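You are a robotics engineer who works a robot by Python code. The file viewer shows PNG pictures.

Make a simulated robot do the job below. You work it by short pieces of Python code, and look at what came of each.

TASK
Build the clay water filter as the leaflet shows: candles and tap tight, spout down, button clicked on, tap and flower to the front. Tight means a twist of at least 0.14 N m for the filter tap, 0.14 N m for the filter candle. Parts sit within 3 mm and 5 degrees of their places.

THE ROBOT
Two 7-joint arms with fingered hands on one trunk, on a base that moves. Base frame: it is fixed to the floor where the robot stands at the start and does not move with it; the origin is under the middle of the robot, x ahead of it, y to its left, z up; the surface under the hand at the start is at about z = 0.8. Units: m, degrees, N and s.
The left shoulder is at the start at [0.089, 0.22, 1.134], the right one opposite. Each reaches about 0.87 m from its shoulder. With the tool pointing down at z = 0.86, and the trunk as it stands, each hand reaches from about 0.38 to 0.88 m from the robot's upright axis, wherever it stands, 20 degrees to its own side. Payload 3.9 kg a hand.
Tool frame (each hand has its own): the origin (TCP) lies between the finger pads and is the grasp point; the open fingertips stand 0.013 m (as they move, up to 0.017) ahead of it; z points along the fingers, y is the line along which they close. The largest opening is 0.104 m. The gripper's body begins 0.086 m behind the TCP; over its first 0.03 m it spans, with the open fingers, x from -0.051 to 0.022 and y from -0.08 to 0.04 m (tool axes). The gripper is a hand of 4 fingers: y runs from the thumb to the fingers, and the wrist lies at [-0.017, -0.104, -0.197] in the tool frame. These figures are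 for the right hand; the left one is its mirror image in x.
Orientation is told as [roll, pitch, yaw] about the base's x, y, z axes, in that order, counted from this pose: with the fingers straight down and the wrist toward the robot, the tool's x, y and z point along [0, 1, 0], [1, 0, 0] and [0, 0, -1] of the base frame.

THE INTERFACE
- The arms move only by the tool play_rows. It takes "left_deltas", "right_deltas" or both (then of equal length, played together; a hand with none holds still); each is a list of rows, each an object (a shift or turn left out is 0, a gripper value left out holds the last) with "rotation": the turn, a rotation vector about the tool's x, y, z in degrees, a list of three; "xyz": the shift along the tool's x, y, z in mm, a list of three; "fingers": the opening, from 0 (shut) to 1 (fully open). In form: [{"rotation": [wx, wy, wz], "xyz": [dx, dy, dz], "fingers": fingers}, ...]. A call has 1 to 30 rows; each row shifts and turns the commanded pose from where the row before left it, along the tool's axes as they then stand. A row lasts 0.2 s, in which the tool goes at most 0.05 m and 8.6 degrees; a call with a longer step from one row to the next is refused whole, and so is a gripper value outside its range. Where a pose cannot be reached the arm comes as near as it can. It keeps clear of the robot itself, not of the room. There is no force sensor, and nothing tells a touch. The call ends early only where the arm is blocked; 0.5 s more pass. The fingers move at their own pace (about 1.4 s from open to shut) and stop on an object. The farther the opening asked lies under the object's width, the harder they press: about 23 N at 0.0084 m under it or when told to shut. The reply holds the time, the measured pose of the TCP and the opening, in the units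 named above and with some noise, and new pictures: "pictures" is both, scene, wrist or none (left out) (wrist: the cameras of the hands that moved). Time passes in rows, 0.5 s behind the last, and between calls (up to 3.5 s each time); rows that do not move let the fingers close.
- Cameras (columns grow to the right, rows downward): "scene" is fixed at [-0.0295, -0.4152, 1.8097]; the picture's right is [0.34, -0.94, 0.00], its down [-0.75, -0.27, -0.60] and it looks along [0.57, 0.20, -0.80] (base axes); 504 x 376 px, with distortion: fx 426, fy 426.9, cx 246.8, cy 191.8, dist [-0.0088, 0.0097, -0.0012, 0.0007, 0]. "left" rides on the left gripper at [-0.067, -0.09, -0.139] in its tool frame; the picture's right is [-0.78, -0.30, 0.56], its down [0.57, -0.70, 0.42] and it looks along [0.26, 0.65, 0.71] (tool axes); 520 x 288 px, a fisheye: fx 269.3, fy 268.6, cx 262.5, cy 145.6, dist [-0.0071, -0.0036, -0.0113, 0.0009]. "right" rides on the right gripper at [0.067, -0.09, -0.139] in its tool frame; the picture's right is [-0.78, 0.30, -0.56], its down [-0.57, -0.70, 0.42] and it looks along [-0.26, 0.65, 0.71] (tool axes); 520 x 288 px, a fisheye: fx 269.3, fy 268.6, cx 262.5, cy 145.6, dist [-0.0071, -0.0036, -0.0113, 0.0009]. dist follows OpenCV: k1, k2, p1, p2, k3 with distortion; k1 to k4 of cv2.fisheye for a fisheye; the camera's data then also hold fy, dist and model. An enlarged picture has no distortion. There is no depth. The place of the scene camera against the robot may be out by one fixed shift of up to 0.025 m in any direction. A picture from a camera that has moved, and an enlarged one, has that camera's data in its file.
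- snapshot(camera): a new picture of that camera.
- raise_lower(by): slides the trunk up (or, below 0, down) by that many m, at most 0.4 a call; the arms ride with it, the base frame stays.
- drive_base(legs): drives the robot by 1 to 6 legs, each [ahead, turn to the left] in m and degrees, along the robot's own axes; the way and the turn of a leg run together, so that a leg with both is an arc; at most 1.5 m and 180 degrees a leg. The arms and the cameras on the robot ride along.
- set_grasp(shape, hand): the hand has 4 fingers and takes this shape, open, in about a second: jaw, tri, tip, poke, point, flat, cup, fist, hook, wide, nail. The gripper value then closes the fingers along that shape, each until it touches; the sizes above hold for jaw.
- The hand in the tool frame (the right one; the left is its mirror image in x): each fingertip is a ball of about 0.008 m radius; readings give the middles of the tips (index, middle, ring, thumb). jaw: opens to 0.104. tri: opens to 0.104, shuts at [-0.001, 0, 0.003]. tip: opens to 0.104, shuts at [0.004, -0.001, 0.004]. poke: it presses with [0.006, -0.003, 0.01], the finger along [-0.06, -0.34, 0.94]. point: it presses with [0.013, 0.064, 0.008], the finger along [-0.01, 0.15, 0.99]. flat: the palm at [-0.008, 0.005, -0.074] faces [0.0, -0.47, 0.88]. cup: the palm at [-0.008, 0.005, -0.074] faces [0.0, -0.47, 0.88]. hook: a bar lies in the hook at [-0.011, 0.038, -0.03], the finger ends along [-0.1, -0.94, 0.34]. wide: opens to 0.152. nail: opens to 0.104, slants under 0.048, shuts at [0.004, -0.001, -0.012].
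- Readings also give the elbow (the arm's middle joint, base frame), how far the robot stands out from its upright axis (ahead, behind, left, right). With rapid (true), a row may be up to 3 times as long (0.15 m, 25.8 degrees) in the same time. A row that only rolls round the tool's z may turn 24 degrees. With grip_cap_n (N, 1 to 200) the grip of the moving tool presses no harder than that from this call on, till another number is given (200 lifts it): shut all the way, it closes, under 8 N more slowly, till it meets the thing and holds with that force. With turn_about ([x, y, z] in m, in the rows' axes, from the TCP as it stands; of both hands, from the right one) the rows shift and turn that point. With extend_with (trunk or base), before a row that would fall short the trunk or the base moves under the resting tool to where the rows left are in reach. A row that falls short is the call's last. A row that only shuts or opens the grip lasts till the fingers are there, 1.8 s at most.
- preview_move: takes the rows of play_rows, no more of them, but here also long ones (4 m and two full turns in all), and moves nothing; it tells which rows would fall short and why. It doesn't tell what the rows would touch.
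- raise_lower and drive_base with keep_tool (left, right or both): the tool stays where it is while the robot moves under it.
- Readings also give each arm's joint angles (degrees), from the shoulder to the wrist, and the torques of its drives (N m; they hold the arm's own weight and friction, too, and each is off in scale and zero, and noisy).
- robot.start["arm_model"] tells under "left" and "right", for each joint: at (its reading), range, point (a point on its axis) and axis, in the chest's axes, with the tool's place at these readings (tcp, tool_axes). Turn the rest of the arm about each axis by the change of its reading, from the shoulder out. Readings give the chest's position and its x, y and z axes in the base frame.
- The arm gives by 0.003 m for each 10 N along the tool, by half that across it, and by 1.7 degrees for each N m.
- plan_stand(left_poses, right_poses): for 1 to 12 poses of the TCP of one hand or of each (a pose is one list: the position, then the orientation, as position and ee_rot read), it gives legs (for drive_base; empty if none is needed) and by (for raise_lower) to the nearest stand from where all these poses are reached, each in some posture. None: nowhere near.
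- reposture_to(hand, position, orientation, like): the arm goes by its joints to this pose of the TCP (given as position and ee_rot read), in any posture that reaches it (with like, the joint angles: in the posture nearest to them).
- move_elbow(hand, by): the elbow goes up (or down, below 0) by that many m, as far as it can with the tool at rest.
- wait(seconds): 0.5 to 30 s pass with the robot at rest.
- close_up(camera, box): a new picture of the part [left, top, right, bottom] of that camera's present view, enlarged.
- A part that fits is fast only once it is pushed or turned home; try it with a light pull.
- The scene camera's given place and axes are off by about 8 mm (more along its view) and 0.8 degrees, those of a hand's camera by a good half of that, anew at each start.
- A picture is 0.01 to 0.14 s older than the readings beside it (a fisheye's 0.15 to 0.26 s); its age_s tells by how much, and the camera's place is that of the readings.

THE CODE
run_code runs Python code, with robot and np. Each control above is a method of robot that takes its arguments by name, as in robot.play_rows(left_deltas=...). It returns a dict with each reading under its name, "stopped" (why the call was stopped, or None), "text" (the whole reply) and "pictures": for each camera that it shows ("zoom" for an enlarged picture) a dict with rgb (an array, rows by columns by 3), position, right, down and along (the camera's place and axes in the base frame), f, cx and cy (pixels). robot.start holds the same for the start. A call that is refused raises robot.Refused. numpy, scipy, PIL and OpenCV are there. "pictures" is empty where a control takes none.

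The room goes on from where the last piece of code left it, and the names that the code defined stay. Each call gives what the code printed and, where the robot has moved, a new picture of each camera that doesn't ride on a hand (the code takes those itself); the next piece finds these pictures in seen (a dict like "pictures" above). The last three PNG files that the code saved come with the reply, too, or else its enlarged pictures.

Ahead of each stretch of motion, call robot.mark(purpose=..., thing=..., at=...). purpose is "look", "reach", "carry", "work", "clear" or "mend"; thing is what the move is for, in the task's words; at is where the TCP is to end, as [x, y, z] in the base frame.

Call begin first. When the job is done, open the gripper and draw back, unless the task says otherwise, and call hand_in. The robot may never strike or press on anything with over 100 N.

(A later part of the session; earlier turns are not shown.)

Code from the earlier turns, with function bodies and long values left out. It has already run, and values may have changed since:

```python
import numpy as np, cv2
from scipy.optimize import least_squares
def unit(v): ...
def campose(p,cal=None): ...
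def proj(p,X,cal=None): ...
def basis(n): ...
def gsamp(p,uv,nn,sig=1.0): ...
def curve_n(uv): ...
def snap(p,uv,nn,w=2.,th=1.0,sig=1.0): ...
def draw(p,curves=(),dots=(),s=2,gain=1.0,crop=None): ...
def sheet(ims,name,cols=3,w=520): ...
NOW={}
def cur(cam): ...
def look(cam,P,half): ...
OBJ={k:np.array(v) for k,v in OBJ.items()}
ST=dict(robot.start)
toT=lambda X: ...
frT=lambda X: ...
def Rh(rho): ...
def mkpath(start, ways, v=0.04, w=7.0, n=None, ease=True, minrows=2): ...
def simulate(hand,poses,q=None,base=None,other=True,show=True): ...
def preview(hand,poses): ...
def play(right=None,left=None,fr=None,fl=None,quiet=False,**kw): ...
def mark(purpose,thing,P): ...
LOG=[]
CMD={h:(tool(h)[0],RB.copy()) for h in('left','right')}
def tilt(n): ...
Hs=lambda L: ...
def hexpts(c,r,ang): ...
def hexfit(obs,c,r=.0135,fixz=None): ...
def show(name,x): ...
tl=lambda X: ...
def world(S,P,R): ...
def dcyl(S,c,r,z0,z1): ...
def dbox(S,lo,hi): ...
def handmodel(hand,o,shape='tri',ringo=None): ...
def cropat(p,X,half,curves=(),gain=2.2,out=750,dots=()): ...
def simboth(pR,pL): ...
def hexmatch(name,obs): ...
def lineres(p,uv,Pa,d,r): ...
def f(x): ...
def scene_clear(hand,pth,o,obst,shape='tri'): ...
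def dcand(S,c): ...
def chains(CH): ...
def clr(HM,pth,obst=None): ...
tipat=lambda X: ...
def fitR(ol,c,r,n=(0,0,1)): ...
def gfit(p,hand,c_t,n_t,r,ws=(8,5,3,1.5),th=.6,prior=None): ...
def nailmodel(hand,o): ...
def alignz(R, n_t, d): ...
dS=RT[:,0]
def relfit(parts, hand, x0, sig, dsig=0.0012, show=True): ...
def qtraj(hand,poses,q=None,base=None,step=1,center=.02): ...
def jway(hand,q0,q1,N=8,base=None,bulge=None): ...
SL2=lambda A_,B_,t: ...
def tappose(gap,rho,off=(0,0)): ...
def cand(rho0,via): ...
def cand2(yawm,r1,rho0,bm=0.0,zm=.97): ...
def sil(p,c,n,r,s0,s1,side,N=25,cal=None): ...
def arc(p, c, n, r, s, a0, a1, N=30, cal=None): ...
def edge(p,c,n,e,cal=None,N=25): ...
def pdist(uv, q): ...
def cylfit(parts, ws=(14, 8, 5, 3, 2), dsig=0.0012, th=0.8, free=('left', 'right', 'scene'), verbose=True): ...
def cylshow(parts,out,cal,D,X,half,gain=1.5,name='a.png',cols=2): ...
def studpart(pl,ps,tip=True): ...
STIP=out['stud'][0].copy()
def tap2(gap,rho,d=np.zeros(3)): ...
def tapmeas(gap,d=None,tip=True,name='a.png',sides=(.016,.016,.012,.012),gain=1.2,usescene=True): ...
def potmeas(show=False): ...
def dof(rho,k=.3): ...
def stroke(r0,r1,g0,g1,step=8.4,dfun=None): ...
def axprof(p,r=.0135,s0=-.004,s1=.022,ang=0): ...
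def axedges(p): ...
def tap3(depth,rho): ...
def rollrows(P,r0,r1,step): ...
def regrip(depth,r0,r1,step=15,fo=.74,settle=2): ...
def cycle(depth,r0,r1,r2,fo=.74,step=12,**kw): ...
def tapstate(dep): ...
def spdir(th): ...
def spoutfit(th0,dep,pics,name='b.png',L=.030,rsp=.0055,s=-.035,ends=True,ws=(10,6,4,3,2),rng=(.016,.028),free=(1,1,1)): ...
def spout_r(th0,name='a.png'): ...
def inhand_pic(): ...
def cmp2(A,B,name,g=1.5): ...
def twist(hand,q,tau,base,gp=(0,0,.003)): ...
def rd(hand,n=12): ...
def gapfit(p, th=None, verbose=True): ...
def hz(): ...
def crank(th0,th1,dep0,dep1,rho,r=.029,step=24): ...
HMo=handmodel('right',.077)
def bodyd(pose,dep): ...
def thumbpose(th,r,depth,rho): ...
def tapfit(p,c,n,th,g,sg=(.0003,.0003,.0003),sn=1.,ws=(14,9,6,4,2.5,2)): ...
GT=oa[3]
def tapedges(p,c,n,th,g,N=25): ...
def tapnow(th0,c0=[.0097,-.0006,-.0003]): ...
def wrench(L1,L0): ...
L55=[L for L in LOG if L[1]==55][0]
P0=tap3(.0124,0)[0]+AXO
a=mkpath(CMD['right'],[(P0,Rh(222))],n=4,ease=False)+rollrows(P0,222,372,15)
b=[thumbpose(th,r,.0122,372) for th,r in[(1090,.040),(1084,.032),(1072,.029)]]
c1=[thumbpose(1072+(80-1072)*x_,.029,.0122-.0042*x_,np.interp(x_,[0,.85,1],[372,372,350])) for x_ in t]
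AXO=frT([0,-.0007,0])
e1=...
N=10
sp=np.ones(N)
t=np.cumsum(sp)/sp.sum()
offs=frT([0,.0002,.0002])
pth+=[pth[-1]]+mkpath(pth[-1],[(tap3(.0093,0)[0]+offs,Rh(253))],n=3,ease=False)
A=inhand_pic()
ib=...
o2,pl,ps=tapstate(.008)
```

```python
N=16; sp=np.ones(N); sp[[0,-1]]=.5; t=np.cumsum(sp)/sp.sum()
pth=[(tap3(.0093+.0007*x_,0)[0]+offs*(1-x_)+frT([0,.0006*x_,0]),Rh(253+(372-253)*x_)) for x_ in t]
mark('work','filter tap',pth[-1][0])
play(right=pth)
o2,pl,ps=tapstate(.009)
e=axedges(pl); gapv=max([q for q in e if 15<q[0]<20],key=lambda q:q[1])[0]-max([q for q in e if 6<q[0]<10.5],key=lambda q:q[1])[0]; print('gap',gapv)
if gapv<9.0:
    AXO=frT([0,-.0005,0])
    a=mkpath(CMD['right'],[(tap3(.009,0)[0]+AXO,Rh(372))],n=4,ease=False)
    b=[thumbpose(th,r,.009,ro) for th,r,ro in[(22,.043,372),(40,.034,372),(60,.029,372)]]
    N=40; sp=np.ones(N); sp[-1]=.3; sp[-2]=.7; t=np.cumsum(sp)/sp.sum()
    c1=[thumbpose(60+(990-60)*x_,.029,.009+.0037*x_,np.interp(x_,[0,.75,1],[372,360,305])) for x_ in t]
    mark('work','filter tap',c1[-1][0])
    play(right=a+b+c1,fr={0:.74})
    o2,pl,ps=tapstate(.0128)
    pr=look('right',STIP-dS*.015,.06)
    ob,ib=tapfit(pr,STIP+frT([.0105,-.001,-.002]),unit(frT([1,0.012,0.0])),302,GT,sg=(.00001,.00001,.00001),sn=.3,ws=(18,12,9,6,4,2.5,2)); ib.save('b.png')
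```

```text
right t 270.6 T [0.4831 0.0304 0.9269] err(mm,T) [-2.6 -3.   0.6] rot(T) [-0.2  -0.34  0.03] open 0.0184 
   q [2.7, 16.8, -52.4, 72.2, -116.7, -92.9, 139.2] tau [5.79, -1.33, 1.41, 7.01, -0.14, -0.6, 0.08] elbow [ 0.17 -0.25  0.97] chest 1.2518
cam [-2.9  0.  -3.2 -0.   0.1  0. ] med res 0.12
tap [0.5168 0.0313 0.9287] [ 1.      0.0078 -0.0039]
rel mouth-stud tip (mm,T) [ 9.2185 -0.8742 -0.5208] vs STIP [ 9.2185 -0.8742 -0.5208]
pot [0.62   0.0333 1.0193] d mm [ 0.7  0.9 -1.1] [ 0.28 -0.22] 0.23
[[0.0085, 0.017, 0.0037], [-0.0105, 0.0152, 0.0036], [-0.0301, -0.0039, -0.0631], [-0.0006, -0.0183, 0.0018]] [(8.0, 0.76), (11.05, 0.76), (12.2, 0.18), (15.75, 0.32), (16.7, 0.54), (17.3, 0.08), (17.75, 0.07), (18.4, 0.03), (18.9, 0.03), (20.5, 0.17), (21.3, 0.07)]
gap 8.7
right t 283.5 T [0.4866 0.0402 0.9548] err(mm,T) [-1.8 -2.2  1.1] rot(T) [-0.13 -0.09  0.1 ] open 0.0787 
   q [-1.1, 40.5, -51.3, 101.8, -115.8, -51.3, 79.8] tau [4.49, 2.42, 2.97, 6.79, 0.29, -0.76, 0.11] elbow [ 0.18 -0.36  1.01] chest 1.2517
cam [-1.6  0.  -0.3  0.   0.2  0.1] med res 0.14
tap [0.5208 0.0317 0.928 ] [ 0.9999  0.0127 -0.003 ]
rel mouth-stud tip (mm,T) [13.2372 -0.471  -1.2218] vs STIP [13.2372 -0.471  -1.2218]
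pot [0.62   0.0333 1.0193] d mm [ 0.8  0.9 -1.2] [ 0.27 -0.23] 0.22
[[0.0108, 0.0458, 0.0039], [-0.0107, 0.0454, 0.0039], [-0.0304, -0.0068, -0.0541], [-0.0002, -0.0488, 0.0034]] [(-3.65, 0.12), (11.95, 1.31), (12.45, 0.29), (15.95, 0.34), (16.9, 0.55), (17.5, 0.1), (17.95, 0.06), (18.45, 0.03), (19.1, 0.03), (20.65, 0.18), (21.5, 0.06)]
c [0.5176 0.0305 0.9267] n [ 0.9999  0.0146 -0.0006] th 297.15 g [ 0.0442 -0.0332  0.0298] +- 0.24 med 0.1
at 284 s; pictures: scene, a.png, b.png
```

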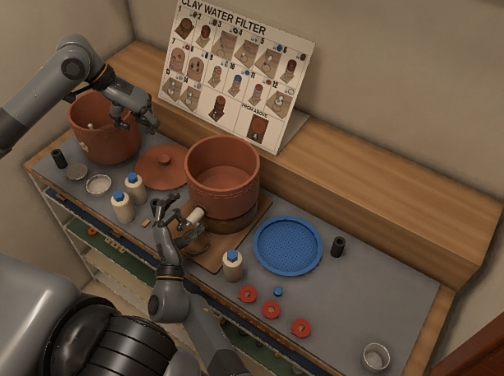

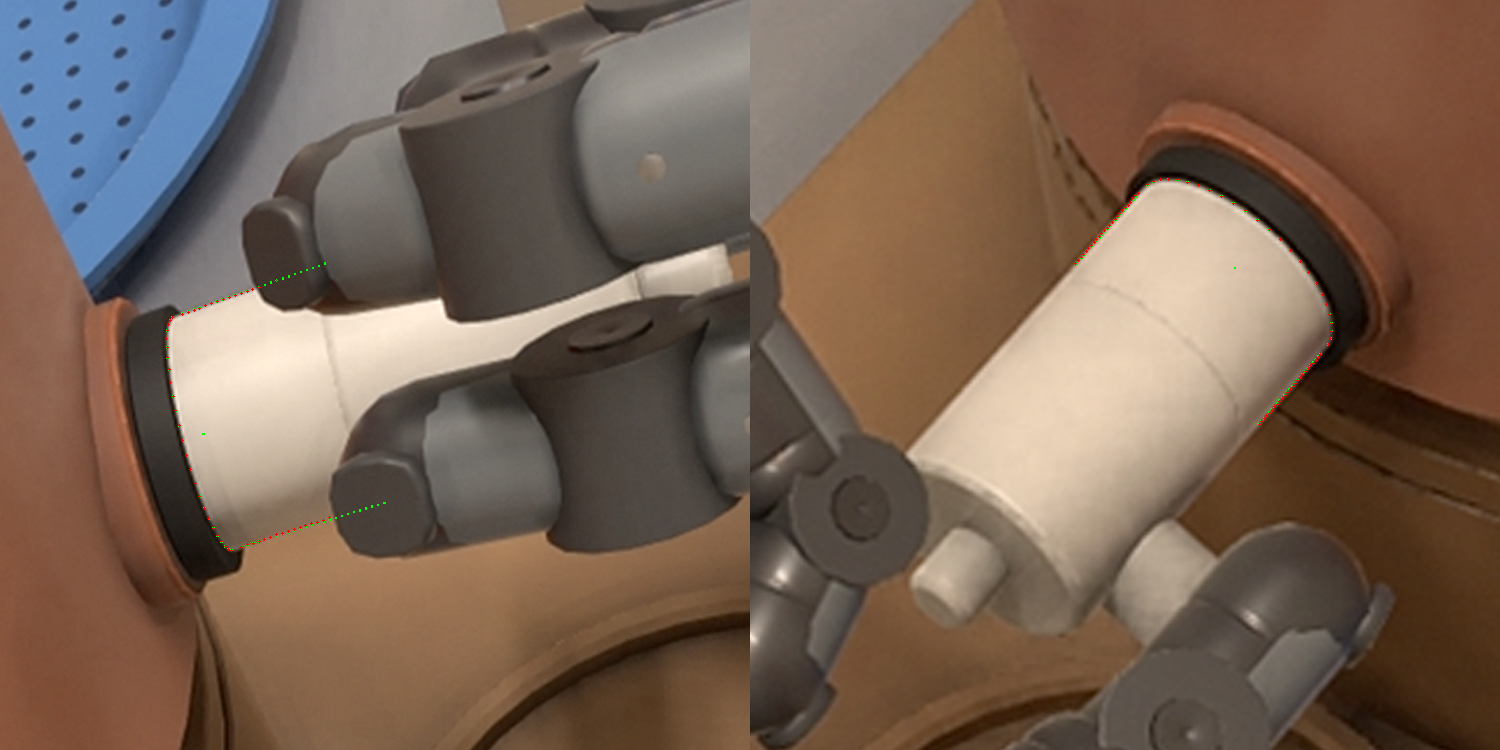

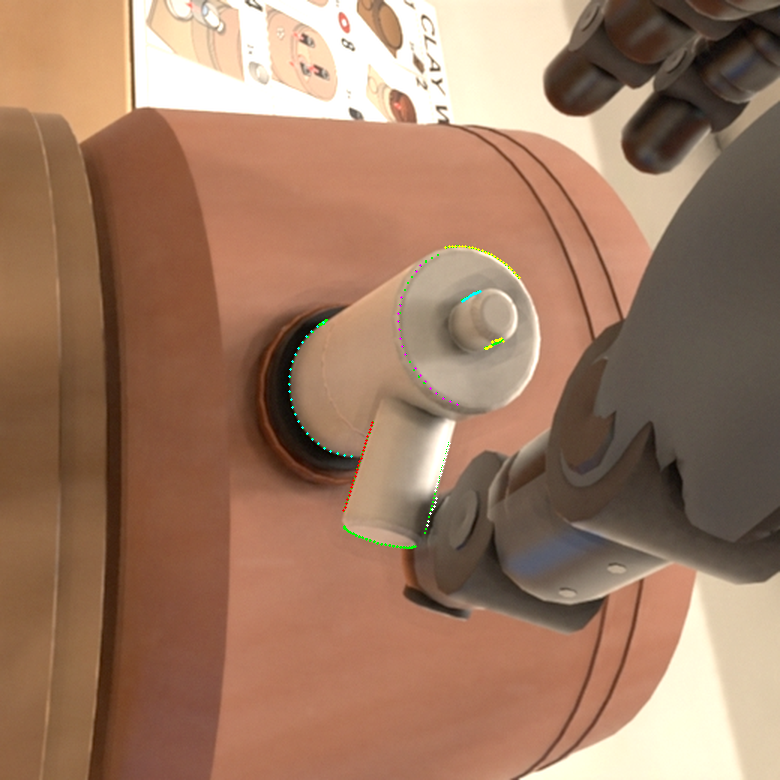

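```python
AXO=frT([0,-.0008,0])
N=14; sp=np.ones(N); sp[[0,-1]]=.5; t=np.cumsum(sp)/sp.sum()
pth=[thumbpose(np.interp(x_,[0,.45,1],[270,252,200]),np.interp(x_,[0,.4,1],[.029,.0478,.0478]),.0125,305-105*x_) for x_ in t]
qtraj('right',pth+rollrows(pth[-1][0],200,285,8),step=2)
r=preview('right',pth+rollrows(pth[-1][0],200,285,8))
assert 'every row' in r['text']
mark('reach','filter tap',pth[-1][0])
play(right=pth+[pth[-1]],fr={len(pth)-2:.42,len(pth):0},settle=0,grip_cap_n=200)
P=CMD['right'][0]; mark('work','filter tap',P)
play(right=rollrows(P,200,283,8))
ob=tapnow(1,[.0102,-.001,-.002])
```

```text
[[  -1   41  -51  102 -114  -49   76    0]
 [  -4   42  -49  107 -108  -38   58    0]
 [  -9   40  -44  110  -98  -27   32    0]
 [ -15   33  -42  114  -72  -22  -15    0]
 [  -7   37  -52  119  -50  -39  -44    0]
 [   0   37  -58  121  -39  -55  -62    0]
 [   5   34  -62  120  -34  -70  -76    0]
 [   5   34  -62  120  -34  -70  -77    0]
 [   0   37  -58  121  -39  -56  -63    0]
 [  -7   37  -53  119  -49  -40  -45    0]
 [ -15   32  -43  114  -69  -23  -20    0]
 [ -14   36  -39  110 -103  -21   31    0]
 [  -6   42  -46  105 -112  -35   58    0]]
preview: every row is in reach
right 
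right t 288.7 T [0.4867 0.0298 0.9248] err(mm,T) [-1.5 -2.3 -1.5] rot(T) [-0.43 -0.06  0.27] open 0.0168 
   q [5.4, 33.4, -62.4, 120.1, -33.6, -73.2, -80.4] tau [5.5, 0.24, 2.55, 7.16, -1.3, 0.15, 0.04] elbow [ 0.2  -0.32  1.  ] chest 1.2517
right t 292.0 T [0.4861 0.0307 0.9267] err(mm,T) [-2.1 -1.3  0.4] rot(T) [-0.63 -0.04  0.26] open 0.0149 
   q [-6.4, 42.2, -46.0, 105.5, -113.5, -35.5, 60.4] tau [5.67, 1.64, 4.83, 9.85, 0.26, -2.12, 0.12] elbow [ 0.16 -0.37  1.02] chest 1.2525
[[0.0074, 0.0127, 0.0036], [-0.0114, 0.0153, 0.0038], [-0.0304, -0.0038, -0.0638], [-0.0036, -0.0196, 0.0019]] twist 0.301
c [0.5175 0.0299 0.9284] n [ 0.9994  0.0332 -0.0092] th 1.34 g [ 0.0442 -0.0332  0.0298] +- 0.26 med 0.25
at 292 s; pictures: scene, a.png
```

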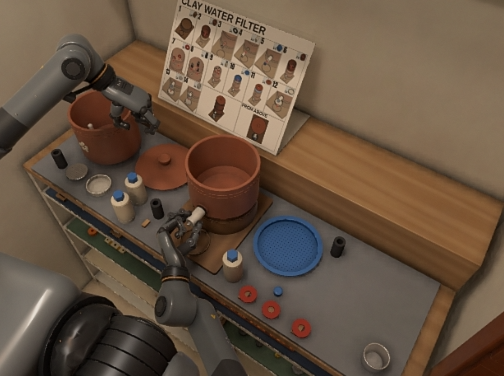

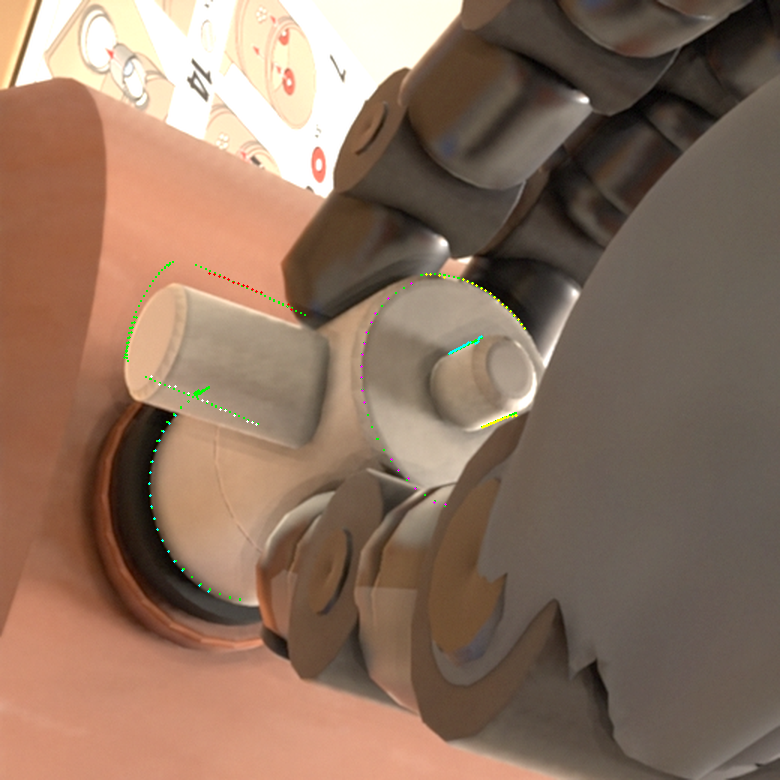

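```python
def tapnow(th0,c0=[.0097,-.0006,-.0003],A=None):
    A=A or inhand_pic(); tw=twist('right',*LOG[-1][8:11]); print(ST['right_fingertips'],'twist',round(tw[0]-2.2*tw[1]+.02,3))
    c=STIP+frT(c0); n=unit(frT([1,0.016,-.001]))
    import io,contextlib
    with contextlib.redirect_stdout(io.StringIO()): ob,ib=tapfit(A,c,n,th0,GT,sg=(.00001,.00001,.00001),sn=.1,ws=(14,9,6,4))
    sc=[]
    for th in np.arange(th0-25,th0+25,.5):
        E=tapedges(A,ob[0],ob[1],th,GT)[4:7]; sc.append((sum(np.minimum(gsamp(A,proj(A,e),curve_n(proj(A,e)),1.5),4).mean() for e in E),th))
    ob,ib=tapfit(A,ob[0],ob[1],max(sc)[1],GT,sg=(.00001,.00001,.00001),sn=.3,ws=(6,4,2.5,2)); ib.save('a.png'); return ob
ob=tapnow(-5,[.0102,-.002,-.001])
```

```text
[[0.0074, 0.0127, 0.0036], [-0.0114, 0.0153, 0.0038], [-0.0304, -0.0038, -0.0638], [-0.0036, -0.0196, 0.0019]] twist 0.301
c [0.5179 0.0301 0.9284] n [ 0.9993  0.0329 -0.0147] th -4.17 g [ 0.0442 -0.0332  0.0298] +- 0.16 med 0.21
at 292 s; pictures: a.png
```

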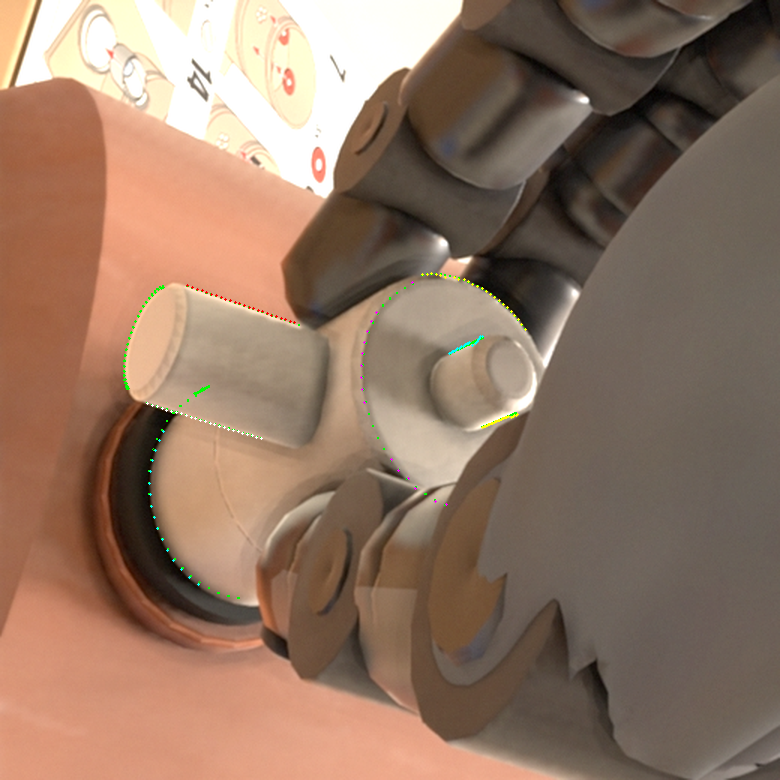

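```python
o2,pl,ps=tapstate(.0128)
print(wrench(LOG[-1],L55))
```

```text
cam [-1.6  0.3 -0.7  0.2  0.4  0.1] med res 0.16
tap [0.5212 0.0302 0.9297] [ 0.9997  0.0198 -0.0108]
rel mouth-stud tip (mm,T) [13.6874 -1.9325  0.478 ] vs STIP [13.6874 -1.9325  0.478 ]
pot [0.621 0.032 1.02 ] d mm [ 1.7 -0.4 -0.5] [ 0.57 -0.15] 0.27
[[0.0074, 0.0127, 0.0036], [-0.0114, 0.0153, 0.0038], [-0.0304, -0.0038, -0.0638], [-0.0036, -0.0196, 0.0019]] [(-3.7, 0.06), (-3.15, 0.13), (11.55, 0.04), (12.45, 1.11), (13.0, 0.09), (16.25, 0.25), (17.2, 0.56), (17.85, 0.09), (18.3, 0.06), (18.9, 0.04), (19.55, 0.03), (21.25, 0.17), (21.8, 0.05)]
(array([-4.7, -0.8, 10.7]), array([-0.49,  1.5 , -1.17]))
at 292 s; pictures: a.png
```

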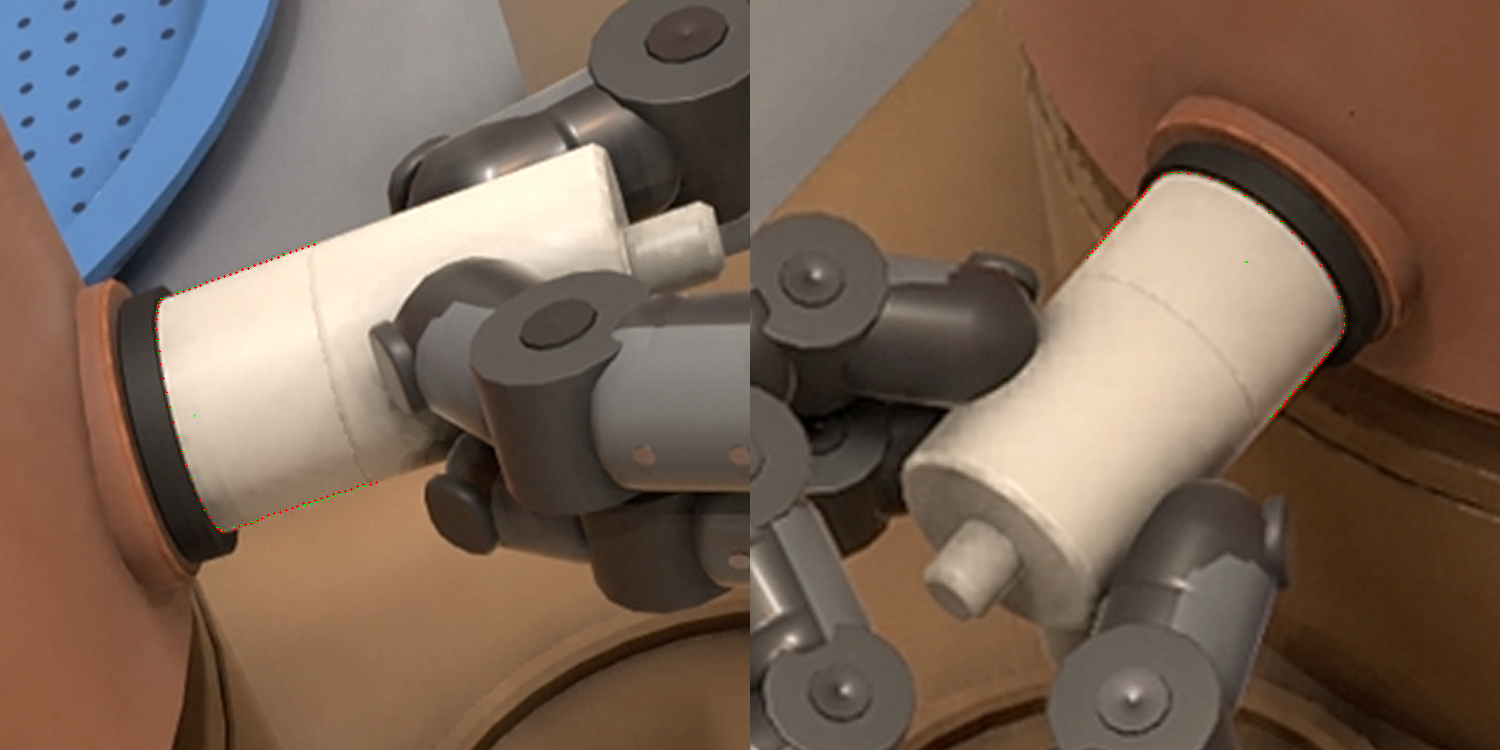

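```python
P=P+frT([0,.0008,-.0025])
play(right=mkpath(CMD['right'],[(P,Rh(291))],n=3,ease=False))
ob=tapnow(-3,[.0102,-.002,-.002])
potmeas()
```

```text
right t 293.6 T [0.4874 0.0324 0.9238] err(mm,T) [-0.8 -0.5  0.1] rot(T) [-0.95 -0.24  0.19] open 0.0152 
   q [-4.1, 41.8, -48.6, 102.0, -116.8, -42.3, 70.1] tau [5.76, 2.27, 4.59, 8.4, 0.47, -2.04, 0.32] elbow [ 0.17 -0.37  1.02] chest 1.2525
[[0.0083, 0.0121, 0.0031], [-0.0114, 0.0153, 0.0038], [-0.0304, -0.0038, -0.0638], [0.0043, -0.017, 0.0021]] twist 0.473
c [0.5189 0.0301 0.9268] n [ 0.9998  0.0176 -0.0012] th -4.24 g [ 0.0442 -0.0332  0.0298] +- 0.16 med 0.17
pot [0.6198 0.0328 1.0193] d mm [ 0.6  0.4 -1.2] [0.07 0.19] 0.34
at 294 s; pictures: scene, a.png
```

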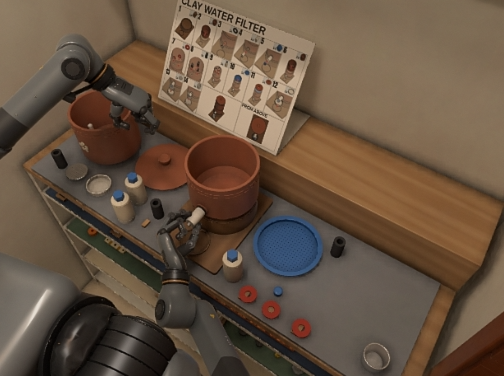

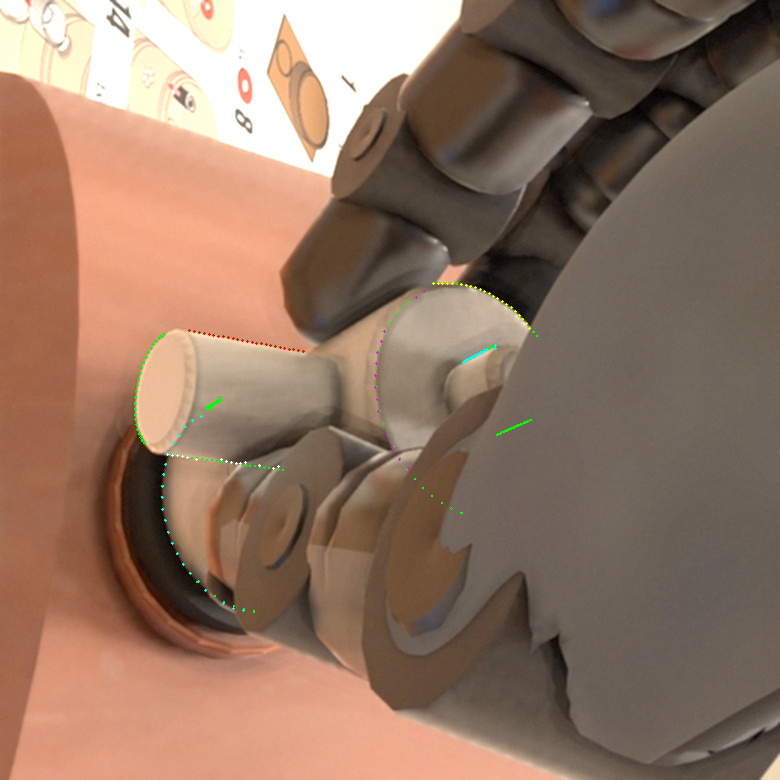

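```python
Pb=tap3(.0125,0)[0]+AXO
pth=mkpath(CMD['right'],[(Pb,Rh(284))],n=3,ease=False)
pth+=mkpath(pth[-1],[(Pb-dS*.03,Rh(255))],v=.01,w=8)
mark('clear','filter tap',pth[-1][0])
play(right=pth,fr={0:.6})
pr=look('right',STIP-dS*.015,.045)
ob=tapnow(-4,[.0105,-.002,-.002],A=pr)
o2,pl,ps=tapstate(.0128)
ob=tapnow(-4,[.0105,-.002,-.002],A=pr)
sheet([cropat(p,STIP-dS*.015,.055,[],1.4) for p in (pl,ps)],'b.png',2,750)
```

```text
right t 296.8 T [0.4567 0.0298 0.9273] err(mm,T) [-1.5 -2.2  1. ] rot(T) [-0.22  0.02  0.02] open 0.0612 
   q [-27.1, 23.6, -34.5, 114.8, -93.2, -10.6, -2.9] tau [0.74, 0.76, 0.04, 8.83, 0.09, -0.34, 0.09] elbow [ 0.03 -0.32  1.  ] chest 1.2521
[[0.01, 0.0385, 0.0038], [-0.0113, 0.0385, 0.004], [-0.0298, -0.0066, -0.0542], [-0.0006, -0.0406, 0.003]] twist 0.036
c [0.5175 0.0288 0.9276] n [0.9997 0.0264 0.0003] th -4.01 g [ 0.0442 -0.0332  0.0298] +- 0.20 med 0.09
cam [-1.9  0.1 -4.7 -0.   0.2  0. ] med res 0.12
tap [0.5203 0.0299 0.9294] [ 0.9998  0.021  -0.0032]
rel mouth-stud tip (mm,T) [12.7438 -2.2252  0.2147] vs STIP [12.7438 -2.2252  0.2147]
pot [0.6197 0.0327 1.0197] d mm [ 0.5  0.3 -0.8] [ 0.07 -0.05] 0.25
[[0.01, 0.0385, 0.0038], [-0.0113, 0.0385, 0.004], [-0.0298, -0.0066, -0.0542], [-0.0006, -0.0406, 0.003]] [(-3.8, 0.06), (-3.2, 0.09), (9.5, 0.03), (11.45, 0.05), (12.3, 1.05), (12.85, 0.09), (16.1, 0.27), (17.0, 0.55), (17.65, 0.11), (18.1, 0.05), (18.65, 0.03), (20.95, 0.12), (21.65, 0.07)]
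[[0.01, 0.0385, 0.0038], [-0.0113, 0.0385, 0.004], [-0.0298, -0.0066, -0.0542], [-0.0006, -0.0406, 0.003]] twist 0.036
c [0.5175 0.0288 0.9276] n [0.9997 0.0264 0.0003] th -4.01 g [ 0.0442 -0.0332  0.0298] +- 0.20 med 0.09
at 297 s; pictures: scene, a.png, b.png
```

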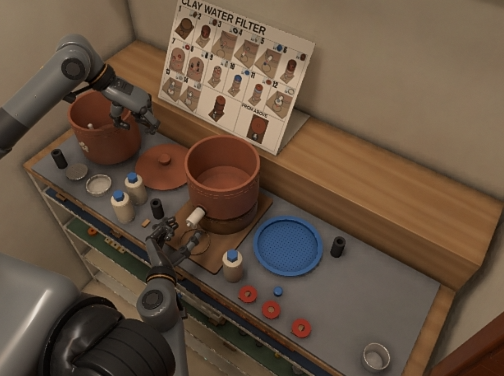

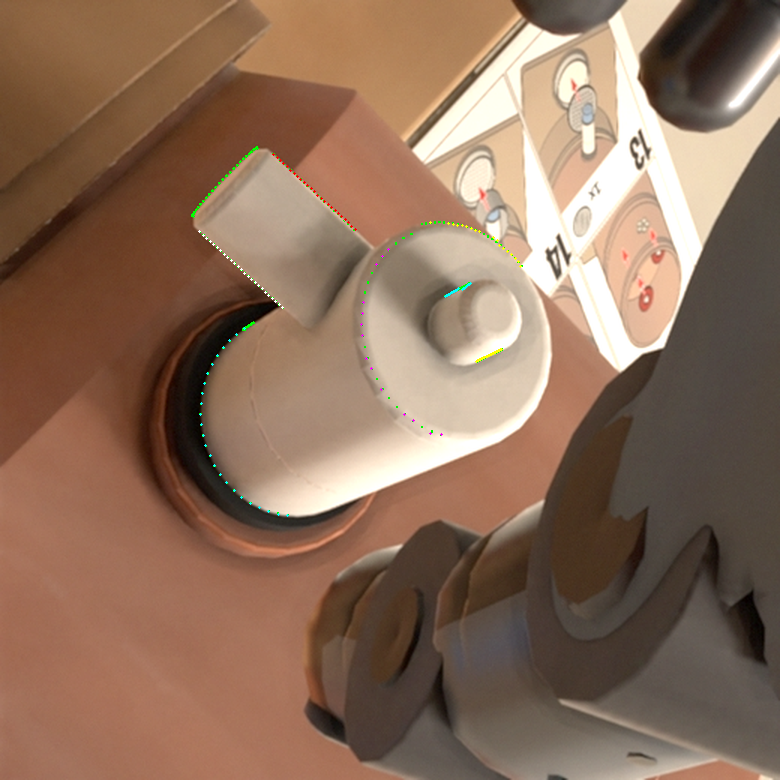

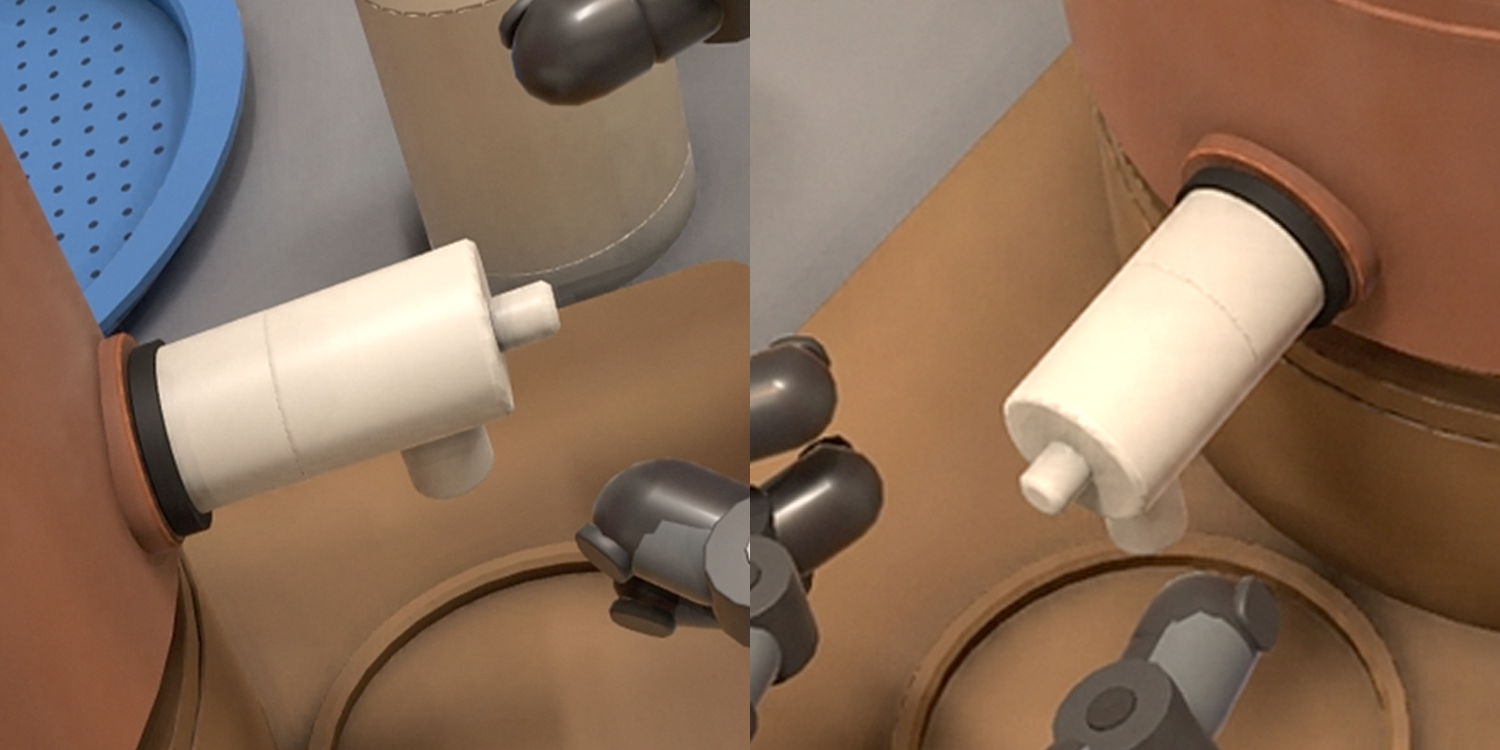

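```python
NOW.pop('scene',None)
ps2=look('scene',STIP-dS*.012,.03); pl2=look('left',STIP-dS*.012,.04)
def tapedges2(p,c,n,th,g,N=25):
    u=spdir(th); u=unit(u-n*(u@n)); Lt,s,L=g; cs=c+n*s
    E=[sil(p,c,n,.01295,-.042,-.002,1,N),sil(p,c,n,.01295,-.042,-.002,-1,N),arc(p,c,n,.0128,0,-80,80,N),
       sil(p,c,n,.004,-Lt-.0065,-Lt-.002,1,N),sil(p,c,n,.004,-Lt-.0065,-Lt-.002,-1,N),
       sil(p,cs,u,.006,.023,.028,1,N),sil(p,cs,u,.006,.023,.028,-1,N),arc(p,cs,u,.0056,L-.0002,*((105,255) if (campose(p)[0]-cs)@u>L else (-75,75)),N=N)]
    return E
def tapfitN(pics,c,n,th,g,sn=.5,ws=(10,6,4,2.5,2),sg=(.0001,.0003,.0002)):
    e1,e2=basis(n)
    un=lambda x,i:(c+x[:3]*.003+x[9+3*i:12+3*i]*.001,unit(n+(x[3]*e1+x[4]*e2)*np.radians(sn)),th+x[5]*10,np.array(g)+x[6:9]*sg)
    x=np.zeros(9+3*len(pics))
    for w in ws:
        D=[[snap(p,proj(p,e),curve_n(proj(p,e)),w,.5) for e in tapedges2(p,*un(x,i))] for i,p in enumerate(pics)]
        f=lambda x:np.concatenate([x]+[pdist(proj(p,e),q)/1.5 for i,p in enumerate(pics) for e,q in zip(tapedges2(p,*un(x,i),N=60),D[i]) if len(q)>2])
        r=least_squares(f,x,loss='cauchy',f_scale=max(.7,w/5)); x=r.x
    o=un(x,0); print('c',toT(o[0]),'n',toT(o[1]),'th %.2f'%o[2],'g',o[3],'+- %.2f'%(10*np.sqrt(np.linalg.inv(r.jac.T@r.jac)[5,5])),'med',round(float(np.median(np.abs(r.fun[len(x):]))),2))
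    return o,[draw(p,[np.vstack(tapedges2(p,*un(x,i)))],D[i],s=1.5,gain=1.4) for i,p in enumerate(pics)]
c0,n0=o2['tap']
oS,i1=tapfitN([ps2],c0,n0,-4,GT,sn=.1); oL,i2=tapfitN([pl2],c0,n0,-4,GT,sn=.1); oJ,i3=tapfitN([ps2,pl2,pr],c0+frT([-.0005,0,-.0005]),n0,-4,GT,ws=(16,10,6,4,2.5,2))
sheet(i3,'a.png',2,760)
```

```text
c [0.5194 0.0288 0.9318] n [ 0.9998  0.0211 -0.0031] th -4.69 g [ 0.0442 -0.0331  0.0298] +- 0.53 med 0.13
c [0.521  0.0282 0.9264] n [ 0.9998  0.0173 -0.0027] th -3.54 g [ 0.0442 -0.0333  0.0298] +- 0.49 med 0.1
c [0.5201 0.0294 0.9304] n [ 0.9998  0.0185 -0.0016] th -4.45 g [ 0.0442 -0.0331  0.0301] +- 0.21 med 0.12
at 297 s; pictures: a.png
```

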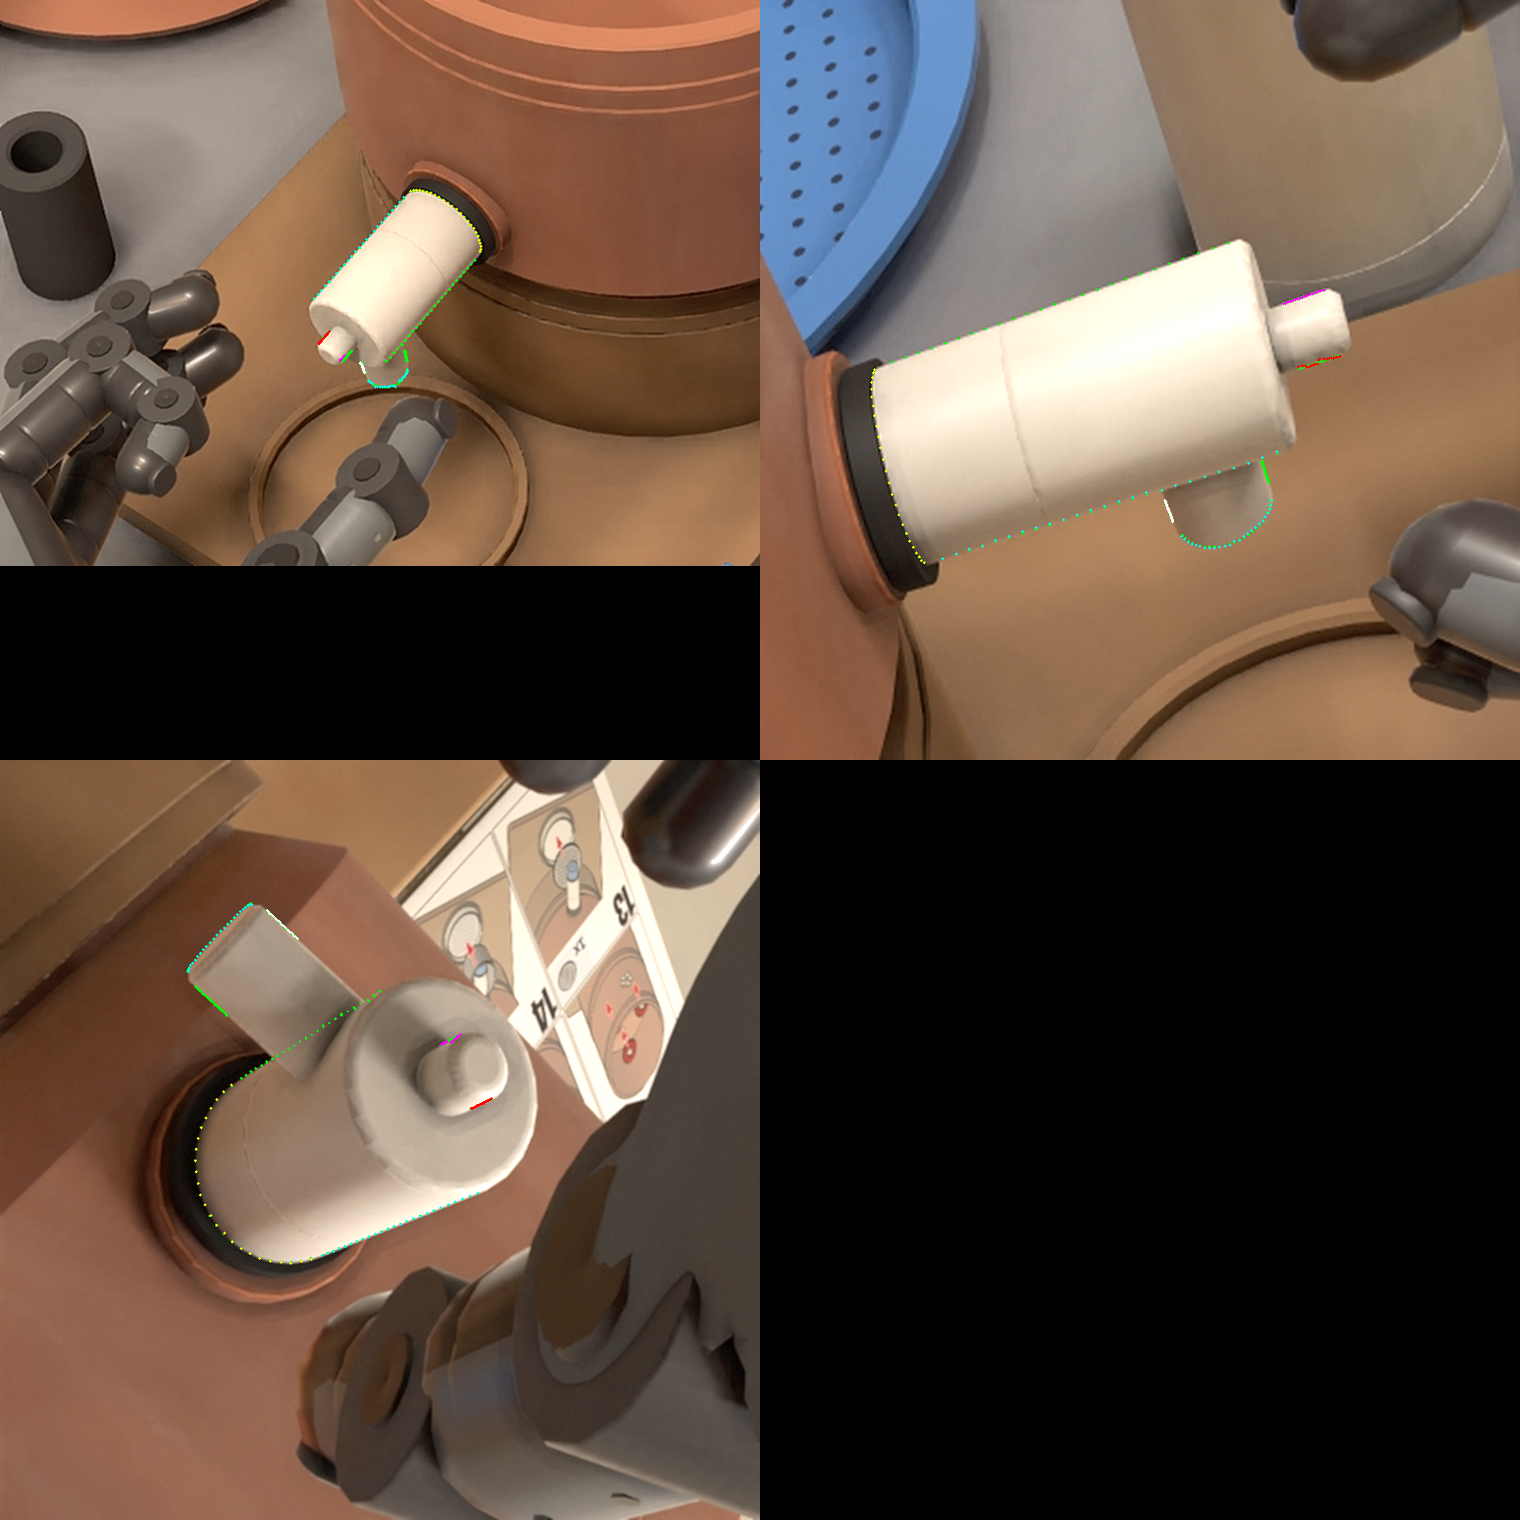

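```python
NOW.pop('right',None)
pw=cur('right'); c=OBJ['pot_s'][:3]+frT([.001,0,0]); Z=np.array([0,0,1.])
pz=look('right',c-[0,0,.07]-dS*.05,.14)
cv=[np.vstack([sil(pz,c,Z,.0917,-.115,-.005,1),sil(pz,c,Z,.0917,-.115,-.005,-1)]),arc(pz,c,Z,.0917,0,-60,60,60),arc(pz,c,Z,.0917,-.016,-60,60,60),arc(pz,c,Z,.0917,-.12,-60,60,60)]
draw(pz,cv,s=2.5,gain=1.2).save('a.png'); draw(pw,cv,s=2.5,gain=1.2).save('b.png')
```

```text
at 297 s; pictures: a.png, b.png
```

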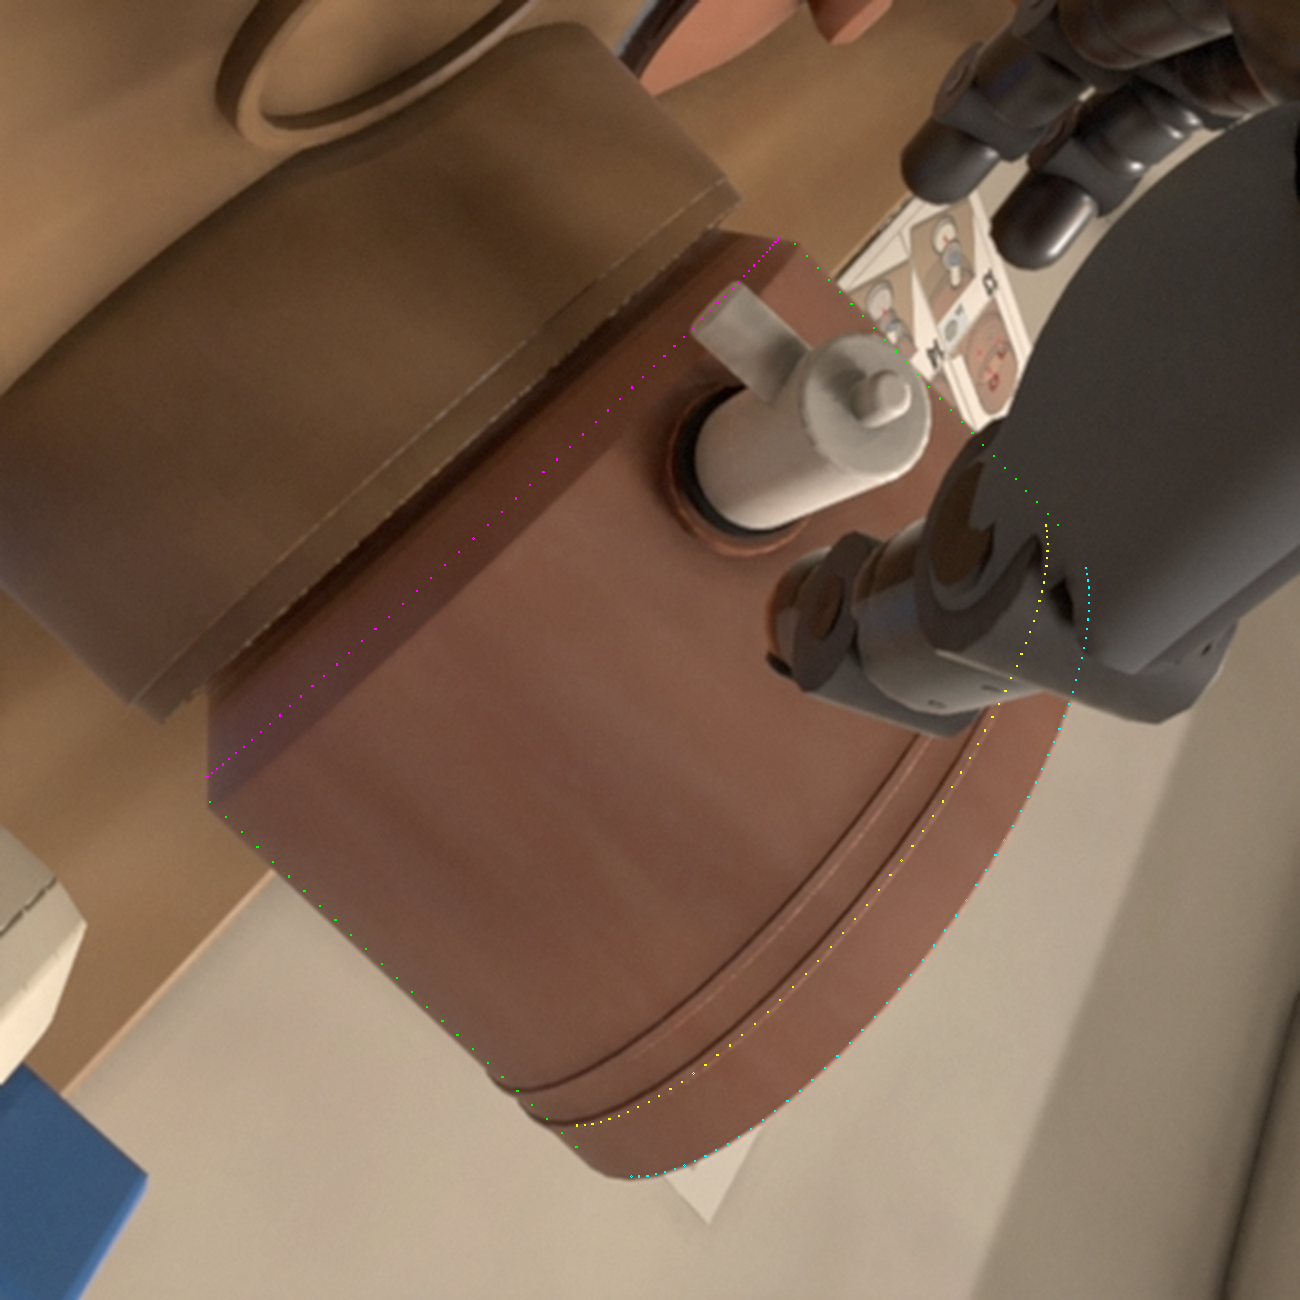

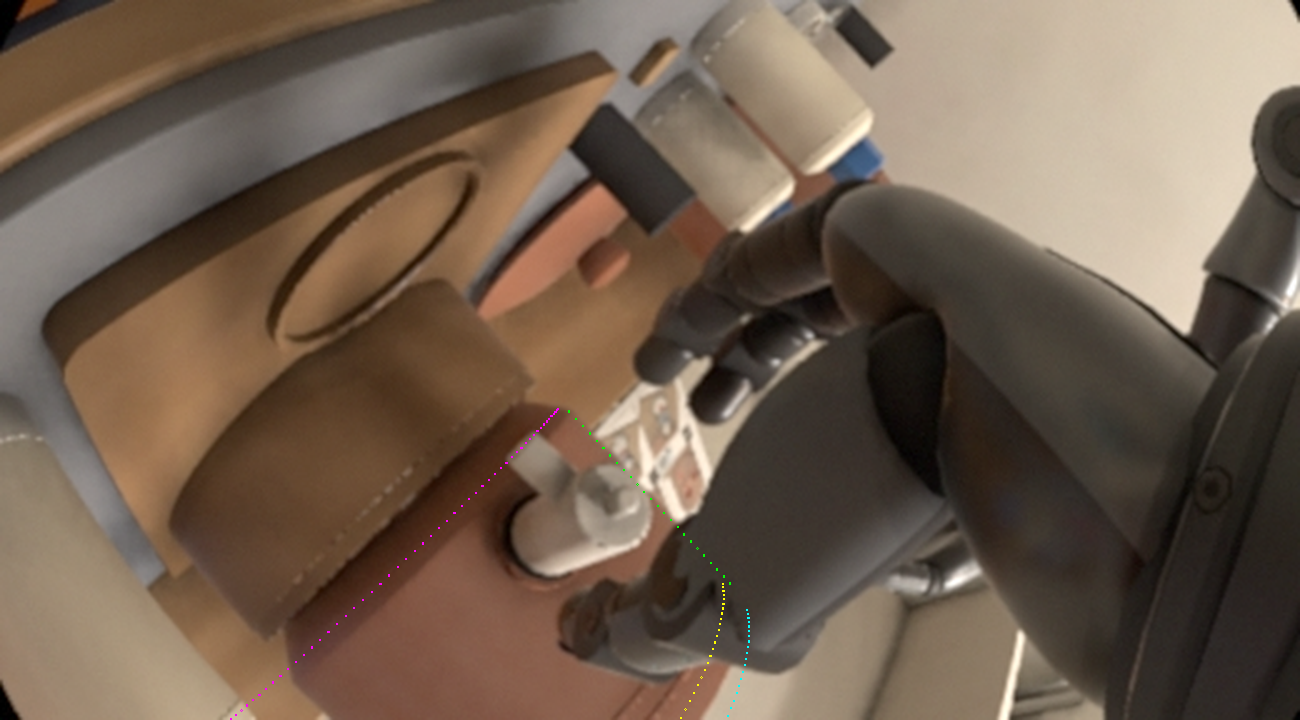

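```python
parts={'pot':dict(c=c,n=Z,sp=3.,sn=1.,E=[(pz,[('s',.092,-.11,-.032,1),('s',.092,-.11,-.032,-1),('a',.0917,0,-55,0),('a',.0917,0,0,55),('a',.092,-.114,-55,0),('a',.092,-.114,0,55)])])}
out,cal,D=cylfit(parts,ws=(5,4,3,2,1.5),free=(),th=.3)
print(tilt(out['pot'][1]))
draw(pz,[np.vstack([edge(pz,*out['pot'],e) for e in parts['pot']['E'][0][1]])],[q for _,_,_,q in D],s=2.5,gain=1.2).save('a.png')
# better tap fit in the hand camera with all its visible edges
def tapedges2(p,c,n,th,g,N=25):
    u=spdir(th); u=unit(u-n*(u@n)); Lt,s,L=g; cs=c+n*s
    return [sil(p,c,n,.01295,-.007,-.001,1,N),sil(p,c,n,.01295,-.042,-.002,-1,N),arc(p,c,n,.0128,0,-80,80,N),arc(p,c,n,.0128,-Lt+.0007,100,260,N),arc(p,c,n,.012,-Lt,-60,70,N),
       sil(p,cs,u,.006,.014,.028,1,N),sil(p,cs,u,.006,.014,.028,-1,N),arc(p,cs,u,.0056,L-.0002,105,255,N=N)]
for k in range(3):
    pr=look('right',STIP-dS*.015,.036)
    oR,i3=tapfitN([pr],ob[0],unit(frT([1,.02,0])),-4,GT,sn=.3,sg=(.0003,.0003,.0002))
i3[0].save('b.png')
```

```text
cam [] med res 0.18
pot [0.6191 0.0319 1.0194] [0.0037 0.0014 1.    ]
[0.21 0.08]
c [0.517  0.0286 0.9275] n [0.9997 0.0256 0.001 ] th -4.32 g [ 0.044  -0.0332  0.0299] +- 0.37 med 0.09
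c [0.517  0.0286 0.9275] n [0.9997 0.0258 0.0007] th -4.32 g [ 0.044  -0.0332  0.0299] +- 0.37 med 0.1
c [0.5169 0.0286 0.9275] n [0.9997 0.0251 0.0009] th -4.35 g [ 0.044  -0.0332  0.0299] +- 0.37 med 0.1
at 297 s; pictures: a.png, b.png
```

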